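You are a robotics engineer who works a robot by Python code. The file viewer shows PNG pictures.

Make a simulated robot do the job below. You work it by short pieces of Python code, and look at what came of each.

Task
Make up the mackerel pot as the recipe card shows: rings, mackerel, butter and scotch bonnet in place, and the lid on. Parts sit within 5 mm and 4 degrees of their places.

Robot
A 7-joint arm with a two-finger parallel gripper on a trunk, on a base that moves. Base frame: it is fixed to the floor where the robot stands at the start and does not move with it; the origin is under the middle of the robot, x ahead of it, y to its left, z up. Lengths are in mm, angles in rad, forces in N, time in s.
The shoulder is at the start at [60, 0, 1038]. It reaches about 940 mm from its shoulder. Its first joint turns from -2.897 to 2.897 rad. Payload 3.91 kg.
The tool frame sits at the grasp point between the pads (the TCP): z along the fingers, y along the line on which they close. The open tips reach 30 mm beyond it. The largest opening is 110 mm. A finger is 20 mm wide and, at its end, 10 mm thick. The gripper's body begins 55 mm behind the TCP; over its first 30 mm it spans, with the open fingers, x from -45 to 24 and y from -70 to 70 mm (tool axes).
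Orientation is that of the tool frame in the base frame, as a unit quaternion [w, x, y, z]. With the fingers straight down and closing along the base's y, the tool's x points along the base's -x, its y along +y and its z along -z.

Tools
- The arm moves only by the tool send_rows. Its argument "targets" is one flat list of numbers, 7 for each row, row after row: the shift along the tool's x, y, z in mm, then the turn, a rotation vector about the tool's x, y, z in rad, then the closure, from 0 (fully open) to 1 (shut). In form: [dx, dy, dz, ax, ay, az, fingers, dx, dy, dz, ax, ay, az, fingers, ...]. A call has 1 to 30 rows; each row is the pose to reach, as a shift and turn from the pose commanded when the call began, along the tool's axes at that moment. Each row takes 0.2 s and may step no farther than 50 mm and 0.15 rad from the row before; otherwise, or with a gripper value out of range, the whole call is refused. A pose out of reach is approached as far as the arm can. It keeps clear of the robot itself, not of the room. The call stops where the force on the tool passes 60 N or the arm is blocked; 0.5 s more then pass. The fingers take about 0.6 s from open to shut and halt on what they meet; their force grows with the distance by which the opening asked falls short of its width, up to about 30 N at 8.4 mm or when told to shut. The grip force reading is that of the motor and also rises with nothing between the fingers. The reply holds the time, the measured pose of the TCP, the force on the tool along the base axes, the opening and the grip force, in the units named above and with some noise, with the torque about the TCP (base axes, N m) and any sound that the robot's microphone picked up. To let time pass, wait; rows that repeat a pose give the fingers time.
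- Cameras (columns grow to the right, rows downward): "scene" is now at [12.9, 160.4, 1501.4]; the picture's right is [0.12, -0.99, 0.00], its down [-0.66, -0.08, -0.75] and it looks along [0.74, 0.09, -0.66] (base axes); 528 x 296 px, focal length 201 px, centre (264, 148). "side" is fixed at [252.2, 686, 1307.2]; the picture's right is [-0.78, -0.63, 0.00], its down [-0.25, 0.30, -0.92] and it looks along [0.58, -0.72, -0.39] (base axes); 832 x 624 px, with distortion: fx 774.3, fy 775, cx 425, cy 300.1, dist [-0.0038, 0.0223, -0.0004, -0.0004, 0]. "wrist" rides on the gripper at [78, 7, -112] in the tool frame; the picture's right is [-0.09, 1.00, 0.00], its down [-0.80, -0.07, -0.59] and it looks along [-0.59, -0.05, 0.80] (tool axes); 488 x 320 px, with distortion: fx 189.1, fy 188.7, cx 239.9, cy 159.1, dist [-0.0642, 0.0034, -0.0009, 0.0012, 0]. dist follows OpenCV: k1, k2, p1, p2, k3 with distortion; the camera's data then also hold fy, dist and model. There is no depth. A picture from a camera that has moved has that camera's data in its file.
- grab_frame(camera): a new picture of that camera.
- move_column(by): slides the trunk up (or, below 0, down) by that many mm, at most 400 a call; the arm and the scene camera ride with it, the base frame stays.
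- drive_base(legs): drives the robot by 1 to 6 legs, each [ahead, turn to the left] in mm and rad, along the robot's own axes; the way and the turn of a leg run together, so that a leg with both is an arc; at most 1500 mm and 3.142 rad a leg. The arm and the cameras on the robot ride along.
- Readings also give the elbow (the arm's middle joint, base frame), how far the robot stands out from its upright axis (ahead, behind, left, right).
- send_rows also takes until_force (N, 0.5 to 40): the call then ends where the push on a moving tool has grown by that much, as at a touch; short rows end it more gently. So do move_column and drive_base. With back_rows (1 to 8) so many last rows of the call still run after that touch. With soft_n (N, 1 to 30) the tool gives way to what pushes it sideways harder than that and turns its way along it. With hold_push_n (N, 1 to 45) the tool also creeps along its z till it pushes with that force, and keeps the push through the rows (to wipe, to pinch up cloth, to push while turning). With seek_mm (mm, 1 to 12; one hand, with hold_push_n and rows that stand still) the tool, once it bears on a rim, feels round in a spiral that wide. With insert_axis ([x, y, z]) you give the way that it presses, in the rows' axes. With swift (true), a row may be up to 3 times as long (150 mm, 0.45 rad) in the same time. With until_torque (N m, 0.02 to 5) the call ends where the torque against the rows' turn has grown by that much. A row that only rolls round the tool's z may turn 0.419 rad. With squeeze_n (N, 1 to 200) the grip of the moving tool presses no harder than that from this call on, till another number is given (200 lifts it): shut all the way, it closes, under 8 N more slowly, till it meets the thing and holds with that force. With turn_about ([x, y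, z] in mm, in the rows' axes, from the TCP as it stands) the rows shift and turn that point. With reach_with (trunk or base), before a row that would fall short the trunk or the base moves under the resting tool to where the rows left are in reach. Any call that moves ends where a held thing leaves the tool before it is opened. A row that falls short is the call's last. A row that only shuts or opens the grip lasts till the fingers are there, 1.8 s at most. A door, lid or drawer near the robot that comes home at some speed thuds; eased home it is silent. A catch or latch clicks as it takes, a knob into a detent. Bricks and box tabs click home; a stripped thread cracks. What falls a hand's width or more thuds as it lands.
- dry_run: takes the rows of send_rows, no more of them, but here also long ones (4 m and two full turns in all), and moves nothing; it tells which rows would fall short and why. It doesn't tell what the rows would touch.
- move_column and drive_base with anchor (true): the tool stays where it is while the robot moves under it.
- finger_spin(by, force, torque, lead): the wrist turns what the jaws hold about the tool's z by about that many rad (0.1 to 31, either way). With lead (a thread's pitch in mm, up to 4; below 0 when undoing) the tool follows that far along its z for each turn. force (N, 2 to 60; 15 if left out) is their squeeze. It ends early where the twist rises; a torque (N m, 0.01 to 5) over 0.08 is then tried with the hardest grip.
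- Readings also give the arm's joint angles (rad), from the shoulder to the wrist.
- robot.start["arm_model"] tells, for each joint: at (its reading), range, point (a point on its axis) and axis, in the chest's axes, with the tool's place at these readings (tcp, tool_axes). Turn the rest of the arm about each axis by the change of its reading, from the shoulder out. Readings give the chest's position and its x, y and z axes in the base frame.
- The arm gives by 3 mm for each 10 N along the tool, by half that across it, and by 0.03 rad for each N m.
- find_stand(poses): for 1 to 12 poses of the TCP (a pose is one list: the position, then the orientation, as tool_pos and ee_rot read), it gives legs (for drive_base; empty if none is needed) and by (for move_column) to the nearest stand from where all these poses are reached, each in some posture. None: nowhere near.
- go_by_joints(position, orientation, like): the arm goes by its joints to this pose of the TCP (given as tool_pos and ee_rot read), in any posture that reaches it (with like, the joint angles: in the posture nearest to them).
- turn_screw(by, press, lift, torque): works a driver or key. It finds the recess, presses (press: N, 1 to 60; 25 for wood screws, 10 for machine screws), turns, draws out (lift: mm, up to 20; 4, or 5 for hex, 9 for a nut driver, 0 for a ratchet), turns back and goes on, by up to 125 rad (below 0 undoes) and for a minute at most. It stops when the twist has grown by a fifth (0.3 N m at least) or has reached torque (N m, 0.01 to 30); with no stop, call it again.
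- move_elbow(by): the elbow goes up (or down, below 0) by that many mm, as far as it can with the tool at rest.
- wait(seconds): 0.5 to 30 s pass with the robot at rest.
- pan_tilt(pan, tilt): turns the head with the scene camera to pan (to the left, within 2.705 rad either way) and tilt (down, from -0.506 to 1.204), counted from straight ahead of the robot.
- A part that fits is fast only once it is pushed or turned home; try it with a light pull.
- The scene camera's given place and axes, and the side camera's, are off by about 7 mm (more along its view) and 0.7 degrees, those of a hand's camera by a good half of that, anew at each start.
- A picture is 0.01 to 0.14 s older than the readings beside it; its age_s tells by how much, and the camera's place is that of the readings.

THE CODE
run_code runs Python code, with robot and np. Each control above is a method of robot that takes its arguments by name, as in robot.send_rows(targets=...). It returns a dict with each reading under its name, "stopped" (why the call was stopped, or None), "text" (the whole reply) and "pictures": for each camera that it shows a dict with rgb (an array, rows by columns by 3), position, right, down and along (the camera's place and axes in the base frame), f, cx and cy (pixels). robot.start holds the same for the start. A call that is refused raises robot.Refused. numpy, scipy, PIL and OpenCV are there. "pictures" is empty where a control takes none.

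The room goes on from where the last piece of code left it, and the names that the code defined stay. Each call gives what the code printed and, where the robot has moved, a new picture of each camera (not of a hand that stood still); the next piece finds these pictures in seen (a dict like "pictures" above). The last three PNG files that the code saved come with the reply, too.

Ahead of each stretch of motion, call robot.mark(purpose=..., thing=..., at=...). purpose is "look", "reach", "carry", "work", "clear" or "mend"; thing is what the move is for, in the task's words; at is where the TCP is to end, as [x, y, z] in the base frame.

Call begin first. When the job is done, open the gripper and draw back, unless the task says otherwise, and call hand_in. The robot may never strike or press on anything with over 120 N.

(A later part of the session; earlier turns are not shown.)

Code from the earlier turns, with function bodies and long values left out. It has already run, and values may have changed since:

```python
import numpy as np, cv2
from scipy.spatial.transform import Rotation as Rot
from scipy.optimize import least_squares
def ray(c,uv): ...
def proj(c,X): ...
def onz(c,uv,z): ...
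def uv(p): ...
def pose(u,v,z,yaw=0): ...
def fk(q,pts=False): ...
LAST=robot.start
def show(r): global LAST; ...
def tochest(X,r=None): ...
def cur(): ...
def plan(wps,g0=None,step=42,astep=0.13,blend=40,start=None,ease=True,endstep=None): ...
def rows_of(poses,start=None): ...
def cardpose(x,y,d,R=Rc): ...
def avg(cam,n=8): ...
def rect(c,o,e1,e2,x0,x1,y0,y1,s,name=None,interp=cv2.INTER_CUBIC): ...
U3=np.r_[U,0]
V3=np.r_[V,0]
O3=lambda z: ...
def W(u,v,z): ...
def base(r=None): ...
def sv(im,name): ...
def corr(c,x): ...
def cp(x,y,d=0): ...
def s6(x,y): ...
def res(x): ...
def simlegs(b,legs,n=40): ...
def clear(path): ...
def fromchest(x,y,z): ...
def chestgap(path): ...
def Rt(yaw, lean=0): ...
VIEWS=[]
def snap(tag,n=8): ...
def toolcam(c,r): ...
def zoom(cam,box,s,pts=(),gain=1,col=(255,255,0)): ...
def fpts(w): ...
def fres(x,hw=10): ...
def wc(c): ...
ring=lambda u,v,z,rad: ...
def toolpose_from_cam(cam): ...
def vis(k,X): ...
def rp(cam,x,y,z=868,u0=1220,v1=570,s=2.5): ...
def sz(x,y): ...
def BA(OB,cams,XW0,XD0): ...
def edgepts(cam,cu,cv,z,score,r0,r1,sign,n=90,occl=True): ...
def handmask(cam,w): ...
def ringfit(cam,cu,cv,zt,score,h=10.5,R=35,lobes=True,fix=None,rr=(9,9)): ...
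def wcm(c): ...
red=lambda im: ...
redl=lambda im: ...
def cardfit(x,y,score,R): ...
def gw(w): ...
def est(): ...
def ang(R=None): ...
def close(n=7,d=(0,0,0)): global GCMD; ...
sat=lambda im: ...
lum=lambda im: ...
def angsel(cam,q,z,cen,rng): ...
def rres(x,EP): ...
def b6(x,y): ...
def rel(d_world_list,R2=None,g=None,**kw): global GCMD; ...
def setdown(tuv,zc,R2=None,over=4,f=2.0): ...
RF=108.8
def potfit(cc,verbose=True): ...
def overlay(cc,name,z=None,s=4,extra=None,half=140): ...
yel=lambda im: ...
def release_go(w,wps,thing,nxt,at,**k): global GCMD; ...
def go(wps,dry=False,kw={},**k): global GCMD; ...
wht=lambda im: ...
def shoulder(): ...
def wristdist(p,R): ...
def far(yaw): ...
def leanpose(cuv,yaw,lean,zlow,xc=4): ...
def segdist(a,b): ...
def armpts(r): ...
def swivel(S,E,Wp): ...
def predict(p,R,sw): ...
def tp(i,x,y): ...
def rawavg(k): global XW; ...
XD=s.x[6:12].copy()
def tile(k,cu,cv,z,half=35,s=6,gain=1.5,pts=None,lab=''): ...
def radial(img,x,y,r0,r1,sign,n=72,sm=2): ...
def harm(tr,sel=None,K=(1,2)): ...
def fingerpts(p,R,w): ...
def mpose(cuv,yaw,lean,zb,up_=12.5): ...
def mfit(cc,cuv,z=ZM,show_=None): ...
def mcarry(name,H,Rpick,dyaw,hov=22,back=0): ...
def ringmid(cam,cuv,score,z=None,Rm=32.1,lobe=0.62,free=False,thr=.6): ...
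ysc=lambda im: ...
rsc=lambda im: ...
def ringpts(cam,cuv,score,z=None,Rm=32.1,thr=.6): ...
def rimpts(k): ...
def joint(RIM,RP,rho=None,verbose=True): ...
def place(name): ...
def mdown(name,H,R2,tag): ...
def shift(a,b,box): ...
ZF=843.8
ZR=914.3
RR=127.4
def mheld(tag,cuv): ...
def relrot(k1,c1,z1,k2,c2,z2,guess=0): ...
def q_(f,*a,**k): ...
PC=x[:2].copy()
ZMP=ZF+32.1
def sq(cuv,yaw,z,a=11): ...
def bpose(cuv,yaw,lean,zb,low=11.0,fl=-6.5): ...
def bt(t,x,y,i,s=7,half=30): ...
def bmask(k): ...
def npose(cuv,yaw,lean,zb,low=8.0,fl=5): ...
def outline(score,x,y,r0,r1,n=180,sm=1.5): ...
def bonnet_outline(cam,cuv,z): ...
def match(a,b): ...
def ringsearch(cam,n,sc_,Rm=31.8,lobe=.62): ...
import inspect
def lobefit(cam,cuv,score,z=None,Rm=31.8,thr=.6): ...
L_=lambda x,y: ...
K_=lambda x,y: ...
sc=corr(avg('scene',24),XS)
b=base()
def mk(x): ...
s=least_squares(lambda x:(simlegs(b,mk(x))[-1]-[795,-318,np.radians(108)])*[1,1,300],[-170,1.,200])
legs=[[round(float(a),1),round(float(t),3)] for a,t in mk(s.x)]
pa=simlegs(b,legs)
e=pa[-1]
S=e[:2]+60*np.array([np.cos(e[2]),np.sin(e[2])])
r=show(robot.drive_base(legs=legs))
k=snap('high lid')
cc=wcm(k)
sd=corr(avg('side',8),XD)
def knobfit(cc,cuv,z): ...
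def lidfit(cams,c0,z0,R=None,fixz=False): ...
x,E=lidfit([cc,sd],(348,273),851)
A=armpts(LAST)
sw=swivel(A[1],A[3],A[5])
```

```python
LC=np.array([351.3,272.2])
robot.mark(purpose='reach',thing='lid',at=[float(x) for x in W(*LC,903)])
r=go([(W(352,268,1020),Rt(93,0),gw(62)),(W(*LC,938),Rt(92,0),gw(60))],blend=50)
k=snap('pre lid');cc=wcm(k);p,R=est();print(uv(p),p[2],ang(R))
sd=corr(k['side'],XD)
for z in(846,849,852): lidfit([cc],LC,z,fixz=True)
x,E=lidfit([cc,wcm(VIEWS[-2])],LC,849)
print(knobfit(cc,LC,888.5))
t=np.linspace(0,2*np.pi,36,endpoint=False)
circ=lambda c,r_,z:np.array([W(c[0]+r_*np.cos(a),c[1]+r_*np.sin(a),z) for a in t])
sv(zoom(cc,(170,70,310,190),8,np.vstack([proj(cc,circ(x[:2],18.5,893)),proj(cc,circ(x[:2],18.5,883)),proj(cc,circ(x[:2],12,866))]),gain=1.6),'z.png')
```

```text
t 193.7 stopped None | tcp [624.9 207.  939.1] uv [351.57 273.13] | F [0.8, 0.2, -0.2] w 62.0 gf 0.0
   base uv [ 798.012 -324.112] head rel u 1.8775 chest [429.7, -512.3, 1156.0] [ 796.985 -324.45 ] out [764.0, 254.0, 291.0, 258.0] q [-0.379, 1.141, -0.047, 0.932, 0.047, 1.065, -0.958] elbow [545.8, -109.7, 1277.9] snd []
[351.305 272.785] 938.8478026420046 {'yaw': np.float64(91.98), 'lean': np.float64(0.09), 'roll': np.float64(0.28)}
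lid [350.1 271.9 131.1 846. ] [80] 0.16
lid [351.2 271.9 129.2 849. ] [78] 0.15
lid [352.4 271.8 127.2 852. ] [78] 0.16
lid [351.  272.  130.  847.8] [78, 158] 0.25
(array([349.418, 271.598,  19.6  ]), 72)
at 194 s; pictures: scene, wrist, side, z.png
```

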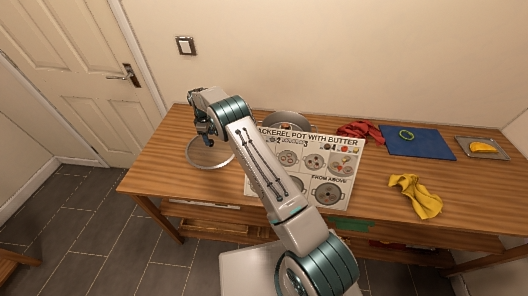

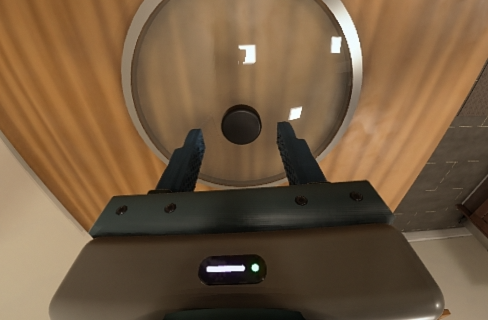

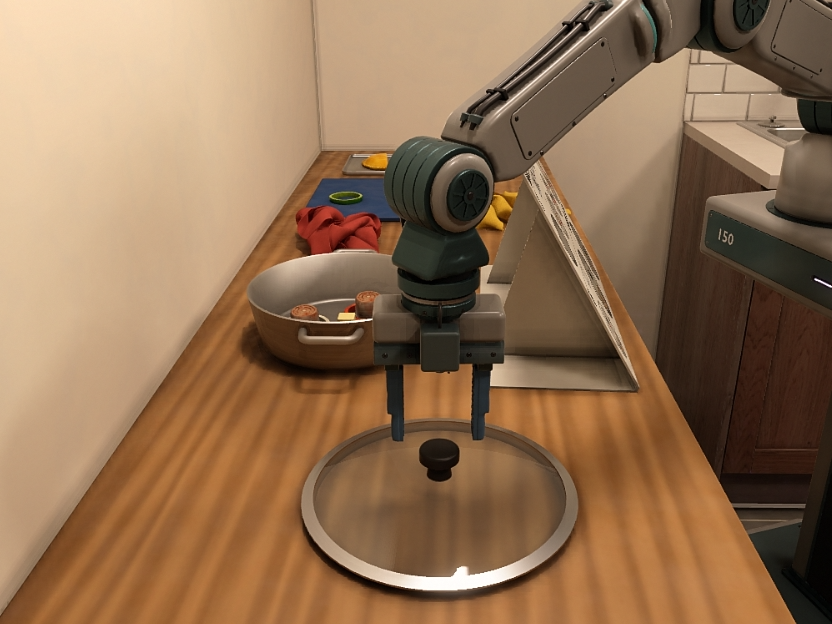

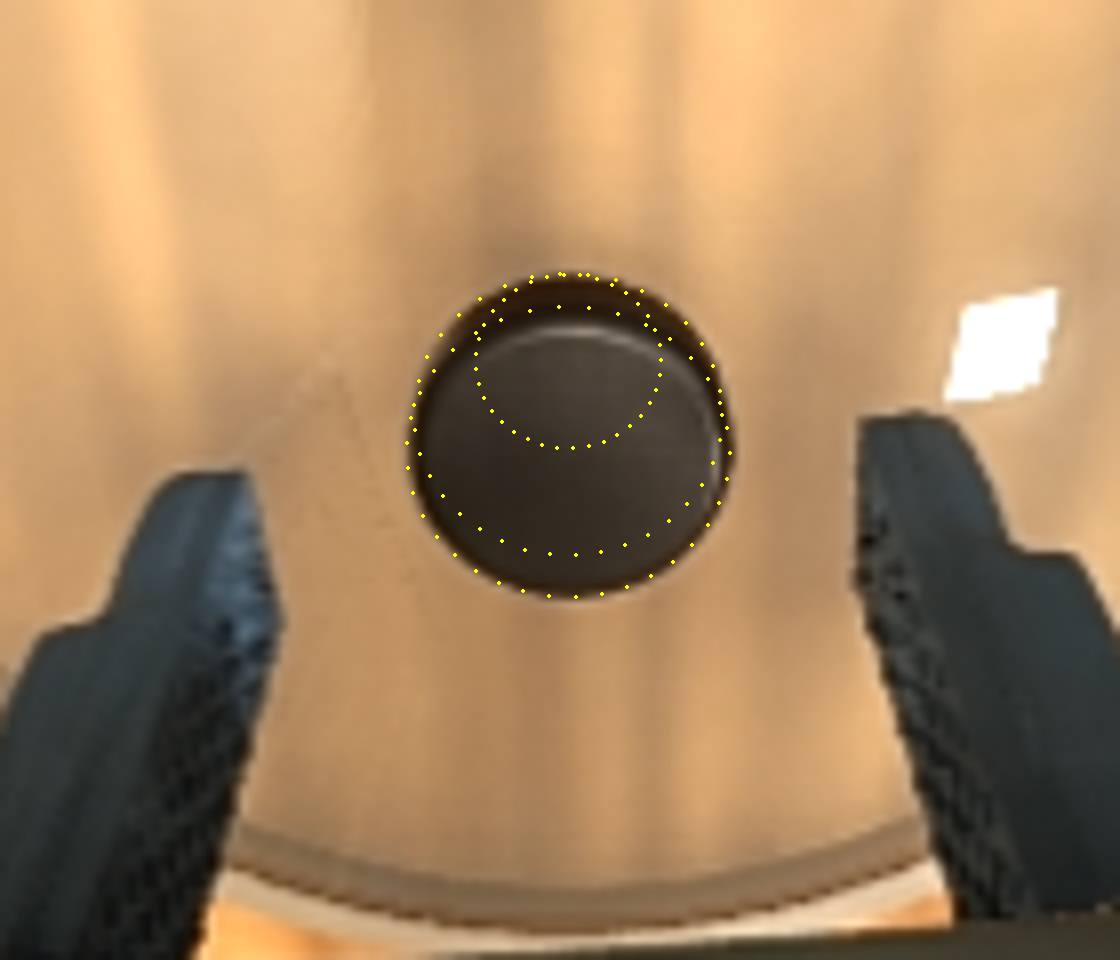

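```python
LC=np.array([351.0,272.0])
p,R=est();d=W(*LC,902)-p
r=rel([d*f for f in [.4,.78,1.]],Rt(92,0),g=gw(54))
p,R=est();print(uv(p),p[2],ang(R))
assert not r['stopped'] and abs(r['contact_force'][2])<3
dd=W(*LC,p[2])-p
r=close(200,dd if np.linalg.norm(dd)>1.5 else (0,0,0))
k=snap('held lid');cc=wcm(k);p,R=est();print(uv(p),p[2],ang(R),r['moment'])
lidfit([cc],LC,847.8,fixz=True)
sv(zoom(cc,(170,70,310,190),8,np.vstack([proj(cc,circ(LC,18.5,893)),proj(cc,circ(LC,18.5,883))]),gain=1.6),'z.png')
```

```text
t 195.2 stopped None | tcp [622.8 205.4 902.1] uv [351.533 270.49 ] | F [-0.1, 0.0, 0.7] w 55.8 gf 0.0
   base uv [ 798.012 -324.112] head rel u 1.8775 chest [429.7, -512.4, 1156.0] [ 797.063 -324.511] out [763.0, 254.0, 291.0, 258.0] q [-0.375, 1.204, -0.038, 0.911, 0.047, 1.031, -0.958] elbow [542.3, -104.1, 1255.7] snd []
[350.8   270.957] 901.49375048004 {'yaw': np.float64(91.98), 'lean': np.float64(0.08), 'roll': np.float64(-0.46)}
t 196.0 stopped None | tcp [622.8 205.6 901.9] uv [351.375 270.614] | F [0.4, -0.2, -0.6] w 37.0 gf 30.1
   base uv [ 798.012 -324.112] head rel u 1.8775 chest [429.7, -512.4, 1156.0] [ 797.063 -324.511] out [763.0, 254.0, 292.0, 258.0] q [-0.375, 1.204, -0.038, 0.911, 0.047, 1.03, -0.958] elbow [544.2, -103.9, 1255.2] snd []
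[350.631 271.102] 901.3114447562903 {'yaw': np.float64(91.98), 'lean': np.float64(0.03), 'roll': np.float64(-0.33)} [0.15, -0.05, -0.1]
lid [351.  271.  129.5 847.8] [78] 0.2
at 196 s; pictures: scene, wrist, side, z.png
```

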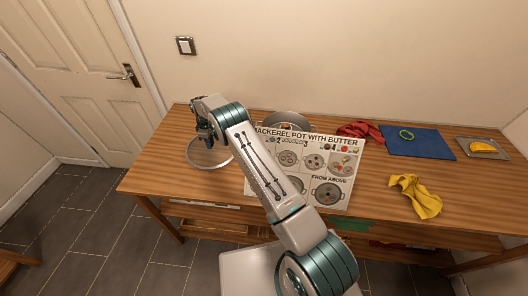

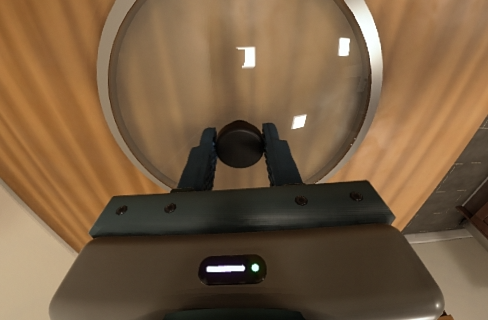

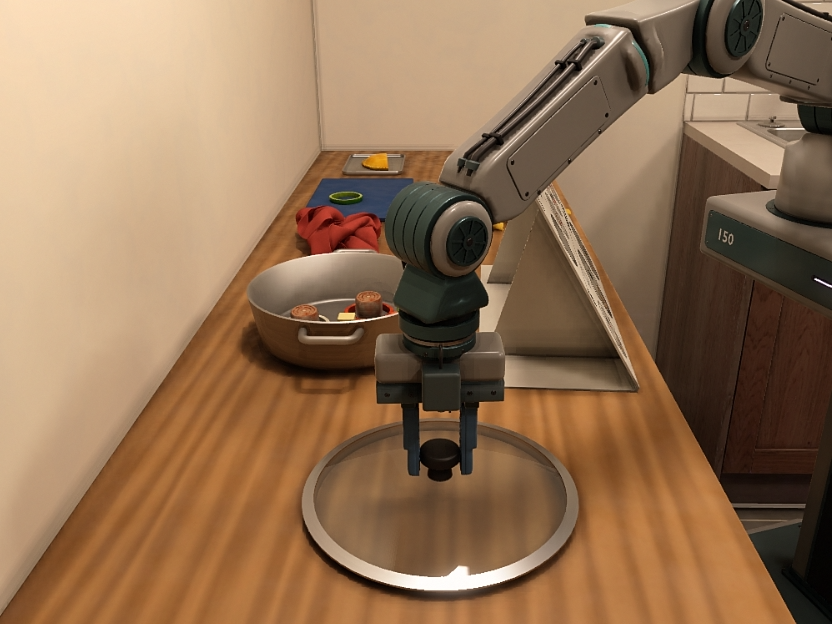

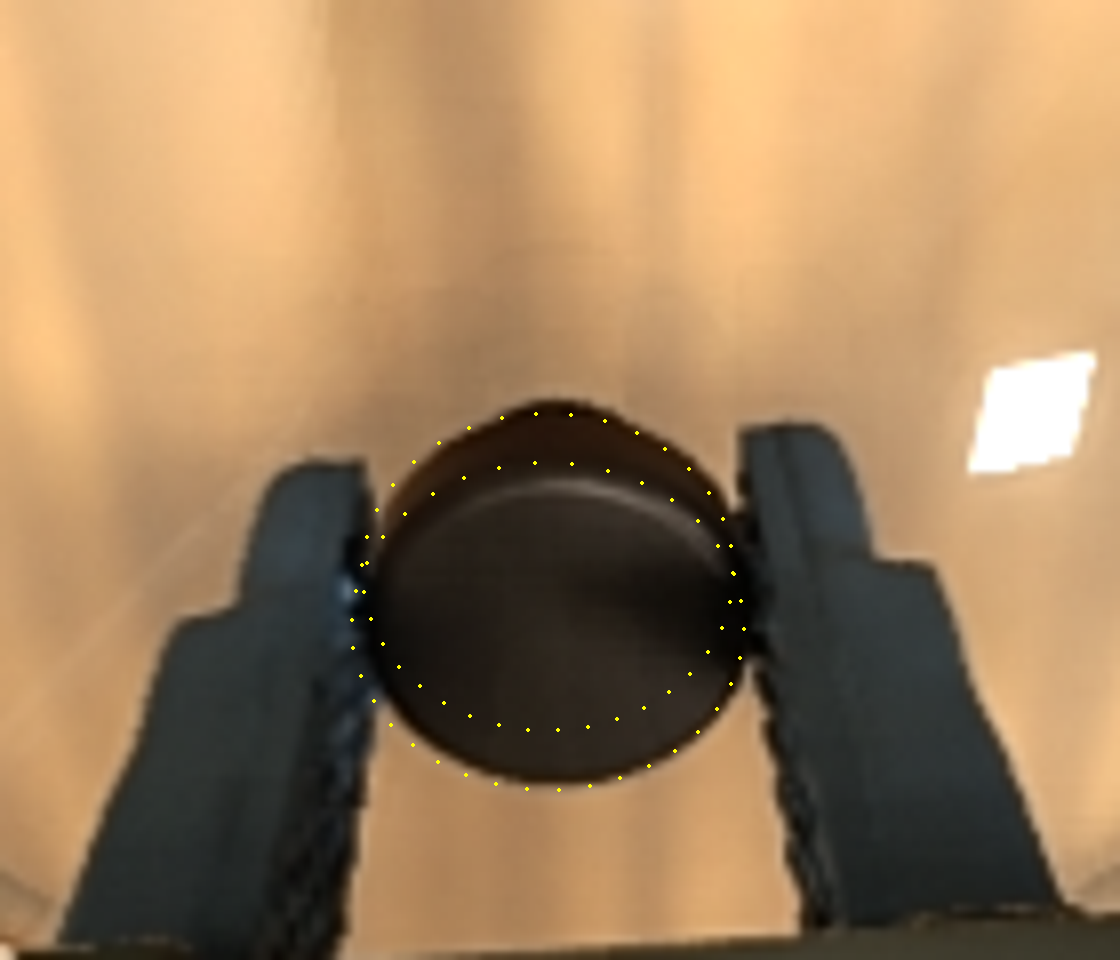

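```python
P0,R0=est();ZL0=P0[2]
robot.mark(purpose='carry',thing='lid',at=[float(x) for x in W(*PC,968)])
r=go([(P0+[0,0,45],R0,1.0),(W(385,298,1002),Rt(92,0),1.0)],blend=22,step=30)
k=snap('lid up');cc=wcm(k);p,R=est();print(uv(p),p[2],ang(R),r['moment'])
sd=corr(k['side'],XD)
zl=847.8+p[2]-ZL0
def lidpose(cams,c0,z0,R=129.8):
    E=[edgepts(c,*c0,z0,sat,122,137,1,n=180) for c in cams]
    def res(x):
        out=[]
        for c,e in zip(cams,E):
            n=Rot.from_rotvec(U3*x[3]+V3*x[4]).apply([0,0,1]);C=W(*x[:3]);v=ray(c,e);t=((C-c['position'])@n)/(v@n);out.append(np.linalg.norm(c['position']+v*t[:,None]-C,axis=1)-R)
        return np.concatenate(out)
    s=least_squares(res,[*c0,z0,0,0],loss='cauchy',f_scale=.4);print('lid',s.x[:3].round(1),'tilt about u,v',np.degrees(s.x[3:]).round(2),[len(e) for e in E],np.median(abs(s.fun)).round(2));return s.x,E
print(zl);lidfit([cc],uv(p),zl,fixz=True);x,E=lidpose([cc,sd],uv(p),zl)
kh=VIEWS[-2];lidpose([wcm(kh),corr(kh['side'],XD)],(351,271),847.8)
sv(zoom(sd,(250,250,600,500),3,E[1]),'z.png')
```

```text
t 198.5 stopped None | tcp [ 663.8  196.7 1003.3] uv [383.686 297.377] | F [0.5, 0.4, -4.8] w 37.0 gf 30.1
   base uv [ 798.012 -324.112] head rel u 1.8775 chest [430.0, -511.9, 1155.5] [ 796.855 -323.967] out [778.0, 254.0, 258.0, 258.0] q [-0.33, 1.058, -0.075, 0.911, 0.07, 1.176, -1.03] elbow [557.7, -121.2, 1308.9] snd []
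[384.007 298.192] 1002.845543758104 {'yaw': np.float64(91.96), 'lean': np.float64(-0.1), 'roll': np.float64(0.06)} [0.0, 0.0, 0.0]
949.3340990018137
lid [384.3 299.6 129.  949.3] [81] 0.19
lid [384.  300.  950.4] tilt about u,v [ 0.6  -0.33] [81, 140] 0.44
lid [349.7 272.1 847.2] tilt about u,v [-0.45 -0.22] [78, 140] 0.37
at 199 s; pictures: scene, wrist, side, z.png
```

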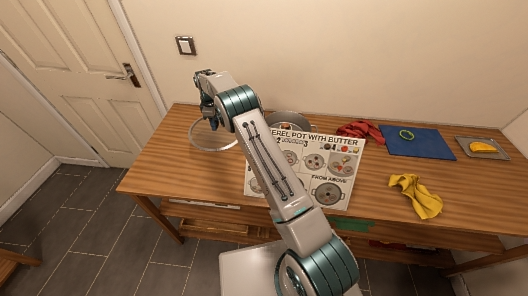

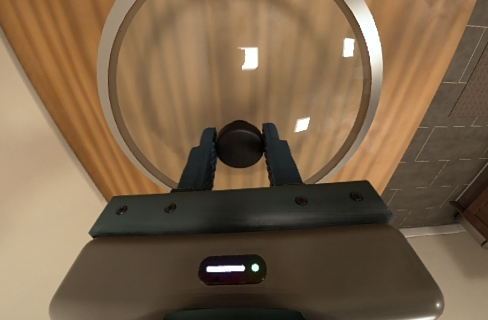

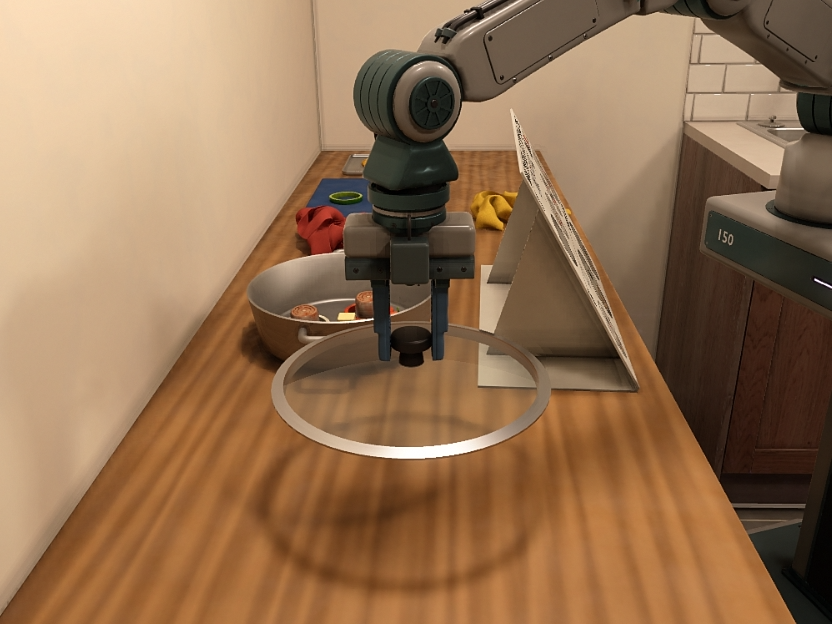

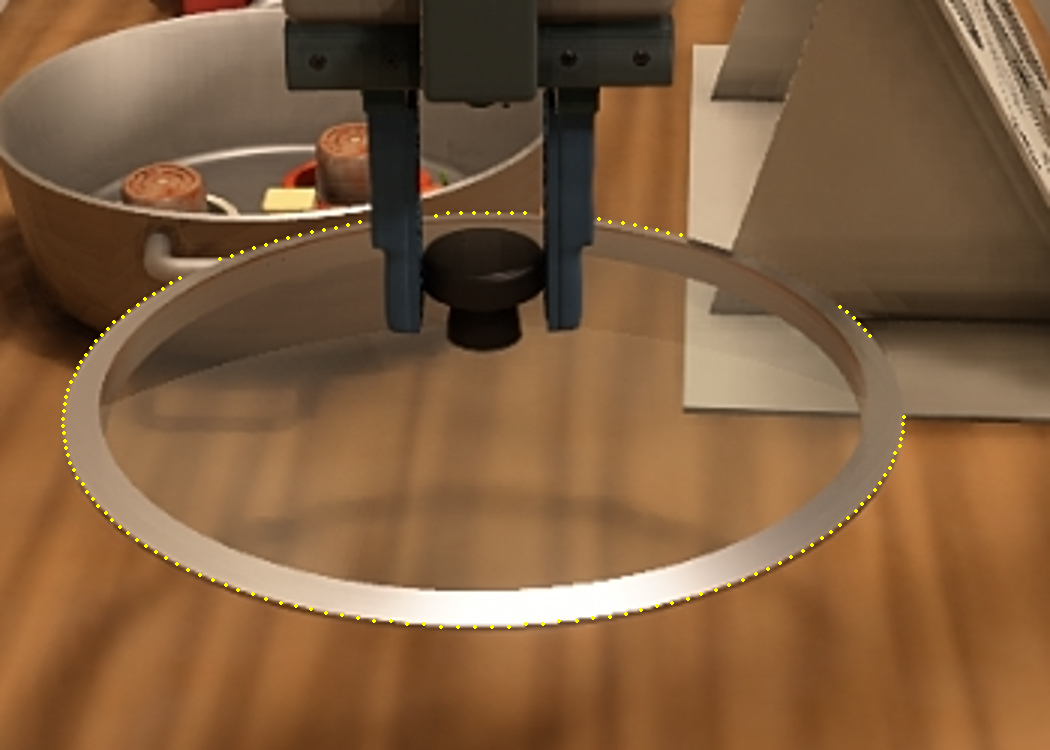

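```python
r=go([(W(470,352,1004),Rt(92,0),1.0),(W(610,396,1002),Rt(92,0),1.0),(W(700,400.5,996),Rt(92,0),1.0),(W(714.6,400.3,987),Rt(92,0),1.0)],blend=45,step=36)
k=snap('lid over pot');cc=wcm(k);p,R=est();print(uv(p),p[2],ang(R),r['moment'])
sd=corr(k['side'],XD)
zl=847.8+p[2]-ZL0;print(zl);lidfit([cc],uv(p),zl,fixz=True);x,E=lidpose([cc,sd],uv(p),zl)
potfit(cc)
t=np.linspace(0,2*np.pi,90,endpoint=False)
sv(zoom(sd,(230,215,460,385),5,np.vstack([proj(sd,circ(PC,RR,ZR)),proj(sd,circ(x[:2],129.8,x[2]))])),'z.png')
sv(zoom(cc,(80,0,400,200),4,np.vstack([proj(cc,circ(PC,RR,ZR)),proj(cc,circ(PC,RF,ZF))]),gain=1.3),'w.png')
```

```text
t 201.4 stopped None | tcp [948.8  -0.4 987. ] uv [714.677 399.934] | F [0.0, 1.3, -4.7] w 37.0 gf 30.4
   base uv [ 798.012 -324.112] head rel u 1.8775 chest [430.0, -512.1, 1155.5] [ 797.013 -324.09 ] out [774.0, 254.0, 258.0, 258.0] q [0.199, 1.014, -0.038, 1.049, 0.037, 1.08, -1.532] elbow [711.5, -222.8, 1324.4] snd []
[715.266 400.439] 986.0477892988783 {'yaw': np.float64(91.96), 'lean': np.float64(-0.04), 'roll': np.float64(-0.01)} [-0.05, 0.0, 0.05]
932.536344542588
lid [715.5 400.9 129.7 932.5] [57] 0.15
lid [714.9 401.1 933. ] tilt about u,v [-0.2 -0.3] [57, 169] 0.6
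pot z 914.3 [713.233 401.311] n 88 med 1.87
pot z 843.8 [713.618 403.269] n 139 med 0.13
at 201 s; pictures: scene, wrist, side, z.png, w.png
```

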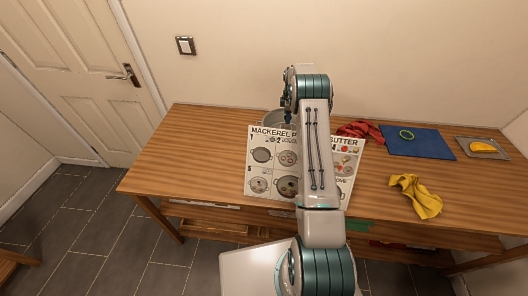

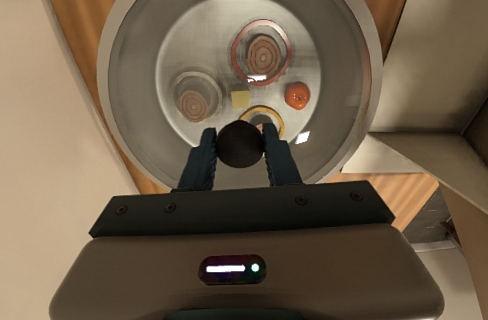

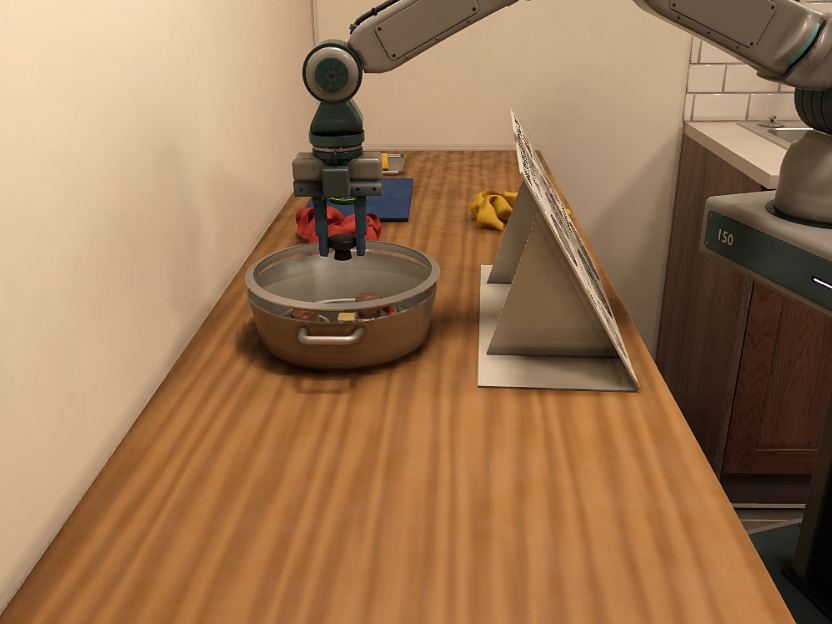

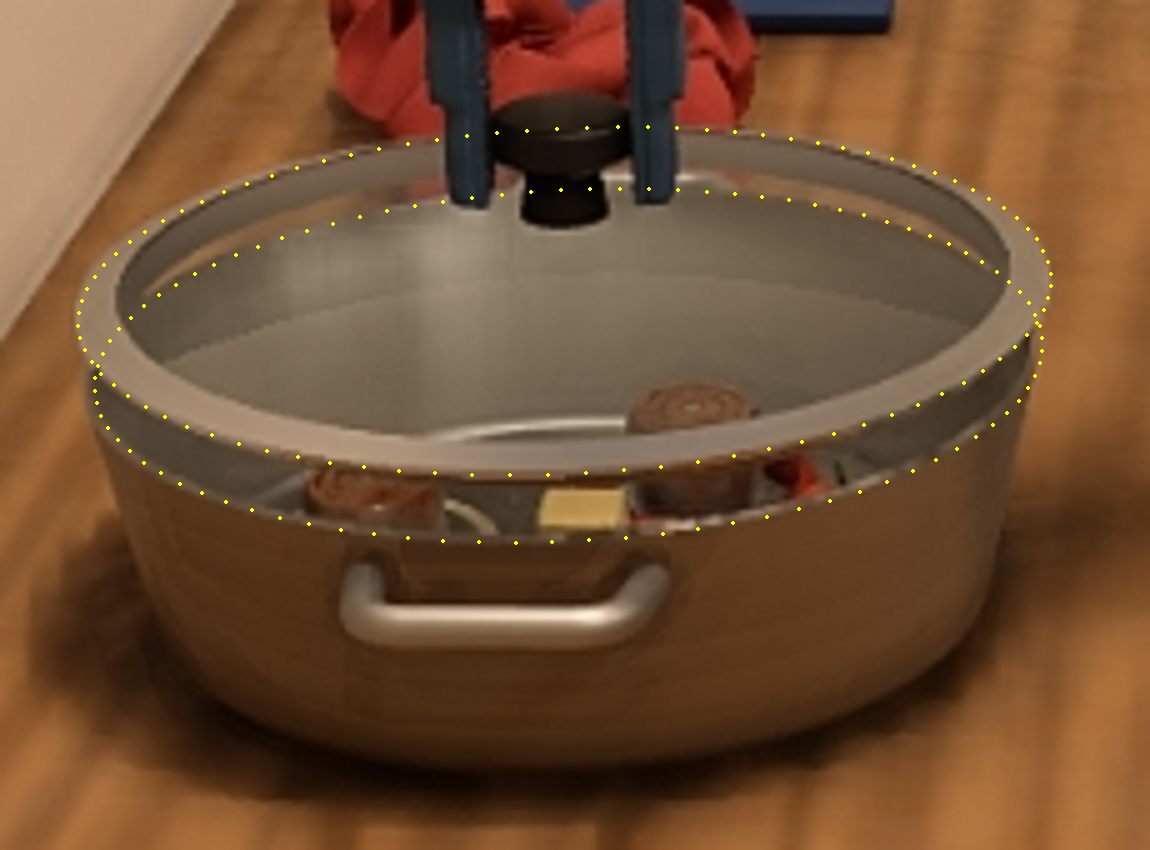

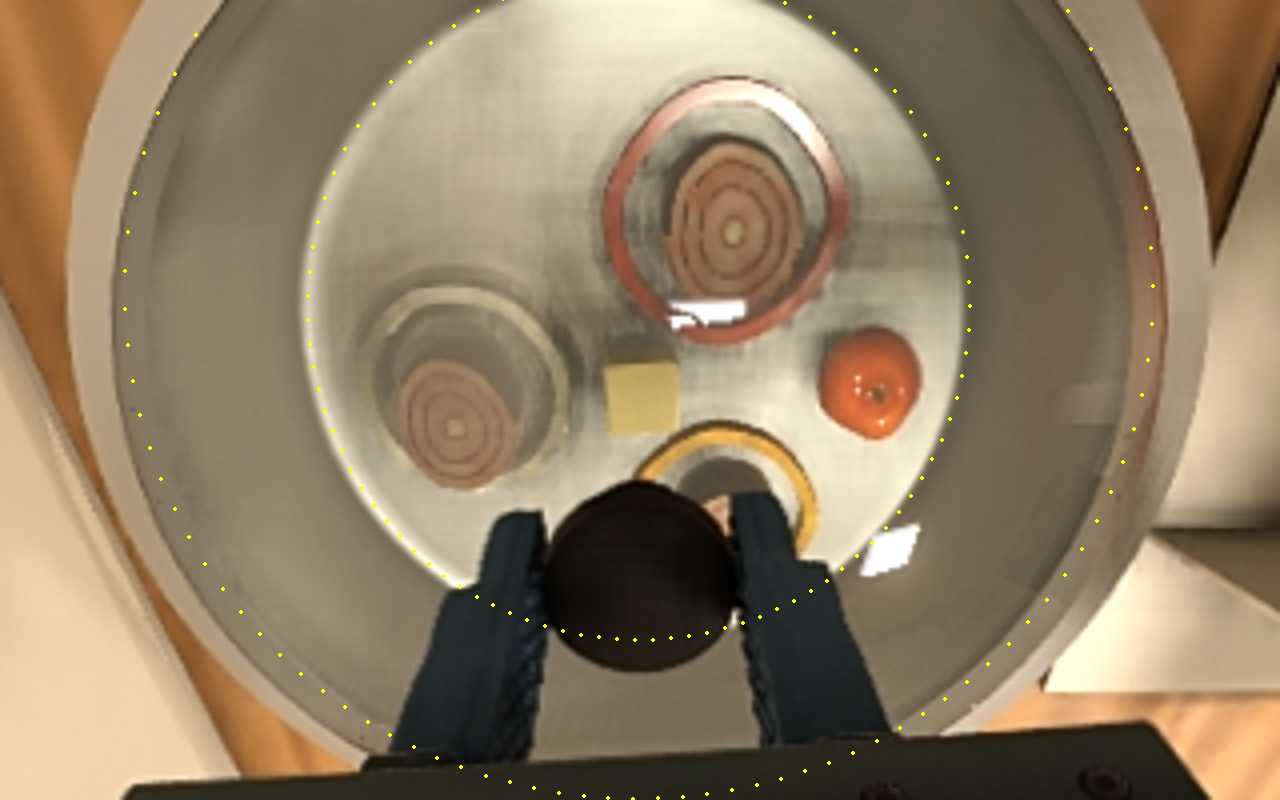

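```python
VW={k['tag']:k for k in VIEWS}
def sidefit(sd,c0,z,r0,r1,score,sign,R=None):
    e=edgepts(sd,*c0,z,score,r0,r1,sign,n=240);P_=uv(onz(sd,e,z));d=P_-c0;w=np.clip(abs(d[:,1])/128,.35,1)
    s=least_squares(lambda x:w*(np.hypot(*(P_-x[:2]).T)-x[2]),[*c0,128],loss='cauchy',f_scale=.4);return s.x.round(1),len(e),np.median(abs(s.fun)).round(2)
for tg in('all in','high lid','pre lid'): print('pot',sidefit(corr(VW[tg]['side'],XD),PC,ZR,120,136,sat,1))
print('lid',sidefit(sd,PC,932.8,124,138,sat,1))
for n,s_ in(('red',rsc),('yellow',ysc)):
    try: lobefit(cc,place(n),s_)
    except Exception as e: print(e)
for n in('red','white'): mfit(cc,place(n),ZMP)
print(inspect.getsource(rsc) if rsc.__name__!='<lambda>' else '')
```

```text
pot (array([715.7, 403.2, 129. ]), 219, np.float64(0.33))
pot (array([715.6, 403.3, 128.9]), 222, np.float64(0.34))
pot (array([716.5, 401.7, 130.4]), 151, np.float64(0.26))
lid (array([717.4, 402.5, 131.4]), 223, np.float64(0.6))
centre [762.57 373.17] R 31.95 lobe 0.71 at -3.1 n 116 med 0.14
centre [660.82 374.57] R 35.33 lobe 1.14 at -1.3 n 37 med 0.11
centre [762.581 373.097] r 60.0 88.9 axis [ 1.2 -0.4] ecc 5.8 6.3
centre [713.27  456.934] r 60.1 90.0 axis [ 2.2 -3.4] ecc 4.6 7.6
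at 201 s; pictures: none, as the robot has not moved
```

```python
d=np.r_[(U3*-1.4+V3*.9)[:2],0]
rows=[d*.6+[0,0,-3.5],d+[0,0,-7.5],d+[0,0,-10.5]]+[d+[0,0,-z] for z in np.arange(12.5,24,1.6)]
r=rel(rows,until_force=5.0);print(r['text'])
k=snap('lid down');cc=wcm(k);p,R=est();print(uv(p),p[2],ang(R),r['moment'])
sd=corr(k['side'],XD)
zl=847.8+p[2]-ZL0;print(zl);lidfit([cc],uv(p),zl,fixz=True);x,E=lidpose([cc,sd],uv(p),zl)
print('lid side',sidefit(sd,PC,zl,124,138,sat,1))
lobefit(cc,place('red'),rsc);mfit(cc,place('red'),ZMP)
sv(zoom(sd,(230,215,460,385),5),'z.png')
```

```text
t 203.7 stopped stopped in row 9: the force on the tool changed by as much as was asked; the commanded pose now lies on the row's line, as far along as the tool got | tcp [950.1   0.8 970.8] uv [714.536 401.698] | F [0.1, -0.3, -4.8] w 37.0 gf 29.5
   base uv [ 798.012 -324.112] head rel u 1.8775 chest [430.2, -512.1, 1155.5] [ 797.136 -323.933] out [776.0, 254.0, 258.0, 258.0] q [0.199, 1.04, -0.035, 1.04, 0.035, 1.063, -1.529] elbow [714.0, -220.0, 1315.1] snd []
time: 203.7
tool_pos: [950.1, 0.8, 970.8]
ee_rot: [0.001, 0.906, -0.422, 0.0]
contact_force: [0.1, -0.3, -4.8]
moment: [-0.04, 0.11, 0.02]
gripper_width: 37.0
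gripper_force: 29.5
joint angles: [0.199, 1.04, -0.035, 1.04, 0.035, 1.063, -1.529]
elbow: [714.0, -220.0, 1315.1]
joints allow a turn about the tool's z of: [4.887, -1.745]
trunk travel left (down, up): [-600.0, 10.0]
robot x, y, heading: [430.6, -512.9, 0.972]
stands out: [776.0, 254.0, 258.0, 258.0]
chest position: [430.2, -512.1, 1155.5]
chest axes: [[0.5606, 0.8281, -0.0005], [-0.8281, 0.5606, 0.0001], [0.0003, 0.0004, 1.0]]
head pan, tilt: [-0.201, 0.85]
stopped in row 9: the force on the tool changed by as much as was asked; the commanded pose now lies on the row's line, as far along as the tool got
[713.782 401.725] 970.408118373505 {'yaw': np.float64(91.95), 'lean': np.float64(-0.01), 'roll': np.float64(-0.15)} [-0.04, 0.11, 0.02]
916.8966736172147
lid [714.1 402.  129.5 916.9] [66] 0.15
lid [713.1 402.2 916.8] tilt about u,v [-0.02 -0.56] [66, 168] 0.46
lid side (array([714. , 403.3, 131.1]), 225, np.float64(0.54))
centre [763.32 373.4 ] R 32.00 lobe 0.66 at -2.4 n 113 med 0.13
centre [763.363 373.332] r 60.4 88.3 axis [-1.1  4.6] ecc 4.1 6.4
at 204 s; pictures: scene, wrist, side, z.png
```

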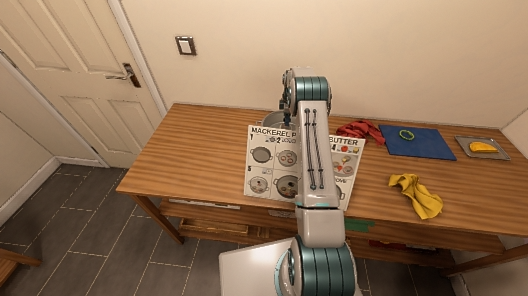

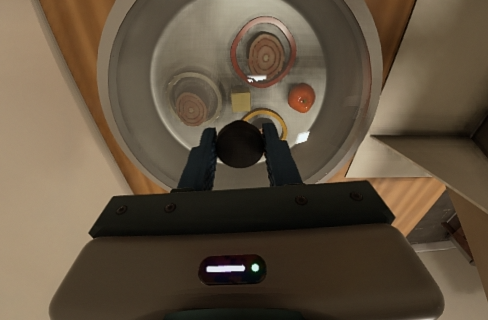

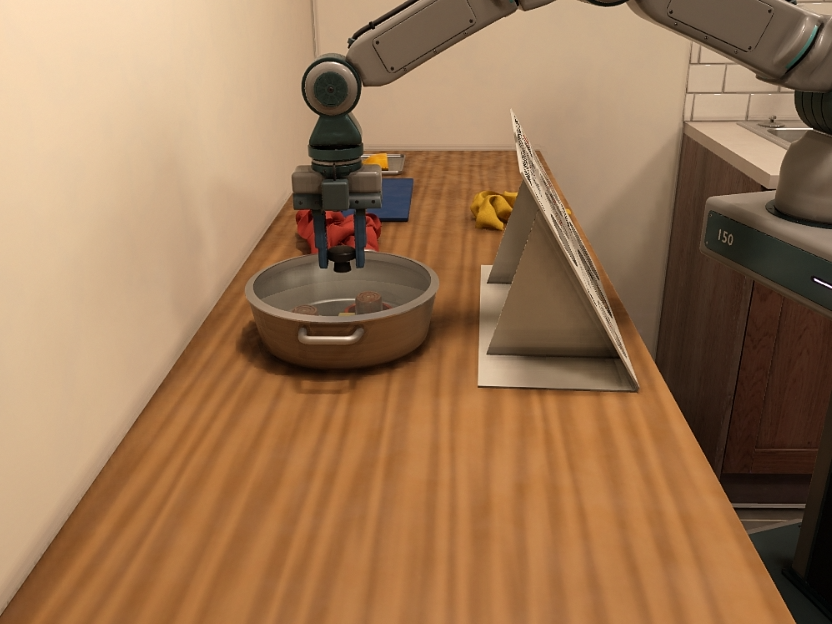

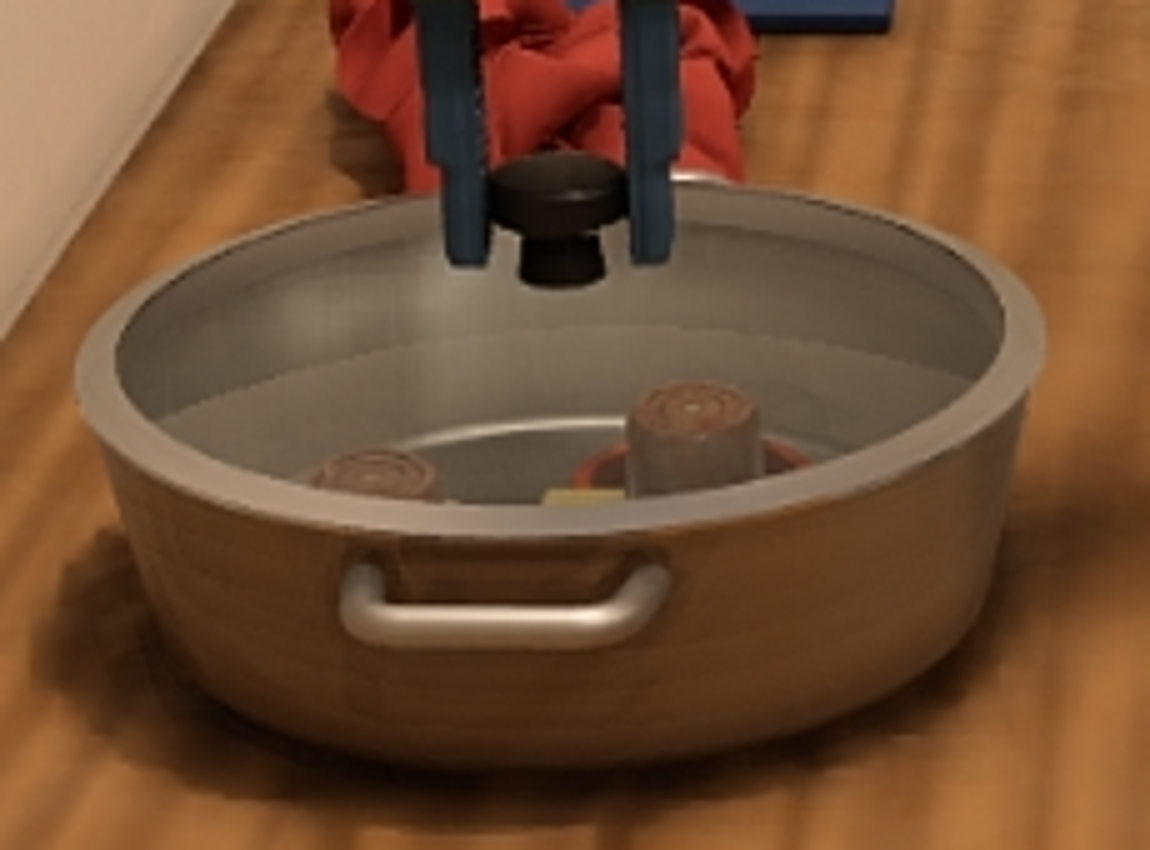

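```python
p,R=est()
robot.mark(purpose='work',thing='lid',at=[float(x) for x in p+[0,0,-2]])
r=rel([np.array([0,0,-z]) for z in (2.2,4.2,5.8,5.8,5.8)]);print(r['text'])
k=snap('lid pressed');cc=wcm(k);p,R=est();print(uv(p),p[2],ang(R),r['moment'])
sd=corr(k['side'],XD)
zl=847.8+p[2]-ZL0;print(zl);lidfit([cc],uv(p),zl,fixz=True);x,E=lidpose([cc,sd],uv(p),zl)
print('lid side',sidefit(sd,PC,zl,124,138,sat,1))
lobefit(cc,place('red'),rsc);mfit(cc,place('red'),ZMP)
sv(zoom(sd,(230,215,460,385),5),'z.png')
```

```text
t 204.8 stopped None | tcp [949.7  -0.1 971.6] uv [714.997 400.827] | F [0.7, -0.2, 6.4] w 37.0 gf 29.8
   base uv [ 798.012 -324.112] head rel u 1.8775 chest [430.1, -511.3, 1155.5] [ 796.445 -323.518] out [776.0, 254.0, 258.0, 258.0] q [0.201, 1.045, -0.035, 1.033, 0.035, 1.066, -1.529] elbow [711.2, -221.1, 1314.7] snd []
time: 204.8
tool_pos: [949.7, -0.1, 971.6]
ee_rot: [0.001, 0.906, -0.422, 0.0]
contact_force: [0.7, -0.2, 6.4]
mean force: [-0.24, -0.2, 6.23]
moment: [-0.25, 0.33, -0.03]
gripper_width: 37.0
gripper_force: 29.8
joint angles: [0.201, 1.045, -0.035, 1.033, 0.035, 1.066, -1.529]
elbow: [711.2, -221.1, 1314.7]
joints allow a turn about the tool's z of: [4.887, -1.745]
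trunk travel left (down, up): [-600.0, 10.0]
robot x, y, heading: [430.6, -512.9, 0.972]
stands out: [776.0, 254.0, 258.0, 258.0]
chest position: [430.1, -511.3, 1155.5]
chest axes: [[0.5606, 0.8281, 0.0004], [-0.8281, 0.5606, -0.0001], [-0.0004, -0.0003, 1.0]]
head pan, tilt: [-0.201, 0.85]
[714.906 400.627] 970.6092033632801 {'yaw': np.float64(91.99), 'lean': np.float64(-0.01), 'roll': np.float64(-0.13)} [-0.25, 0.33, -0.03]
917.0977586069898
lid [715.2 400.8 129.6 917.1] [67] 0.14
lid [714.9 401.6 916.6] tilt about u,v [-0.21  0.03] [66, 170] 0.86
lid side (array([714.4, 403.3, 130.8]), 225, np.float64(0.45))
centre [763.64 372.06] R 32.06 lobe 0.69 at -2.6 n 118 med 0.12
centre [763.581 372.049] r 60.3 89.1 axis [0.  1.5] ecc 4.5 6.4
at 205 s; pictures: scene, wrist, side, z.png
```

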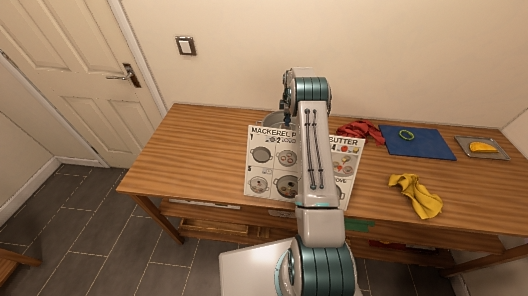

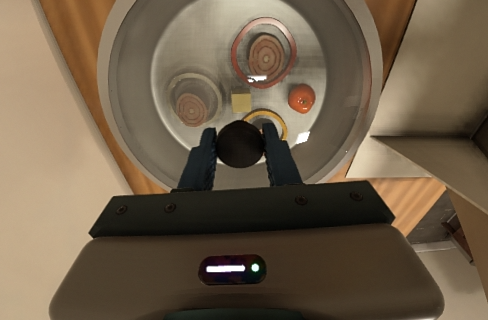

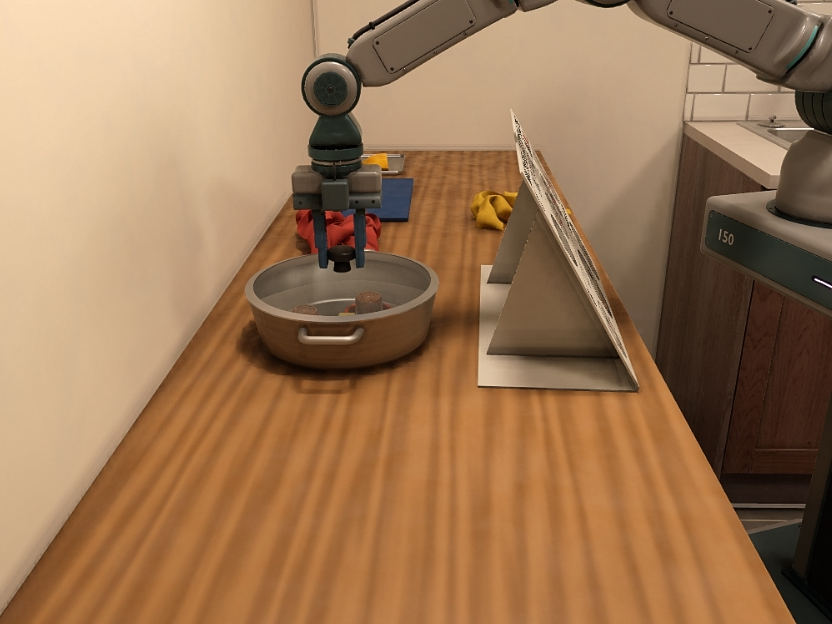

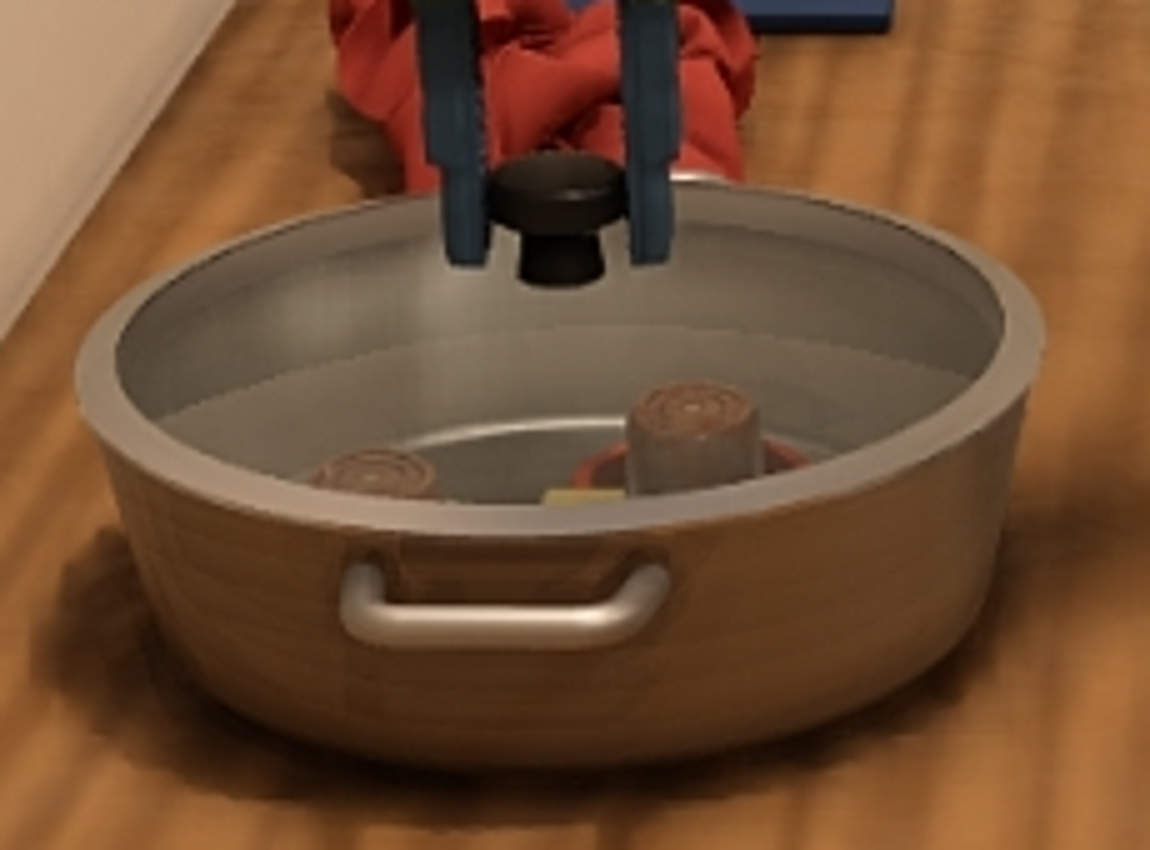

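```python
s1=avg('side',16);s0=VW['all in']['side'];s2=VW['lid over pot']['side']
box=(240,275,330,335)
a_=np.hstack([zoom(s0,box,7,gain=1.7),zoom(s1,box,7,gain=1.7)]);box=(360,270,450,330)
b_=np.hstack([zoom(s0,box,7,gain=1.7),zoom(s1,box,7,gain=1.7)]);box=(295,295,385,335)
c_=np.hstack([zoom(s2,box,7,gain=1.7),zoom(s1,box,7,gain=1.7)])
sv(np.vstack([a_,b_,c_]),'z.png')
```

```text
at 205 s; pictures: z.png
```

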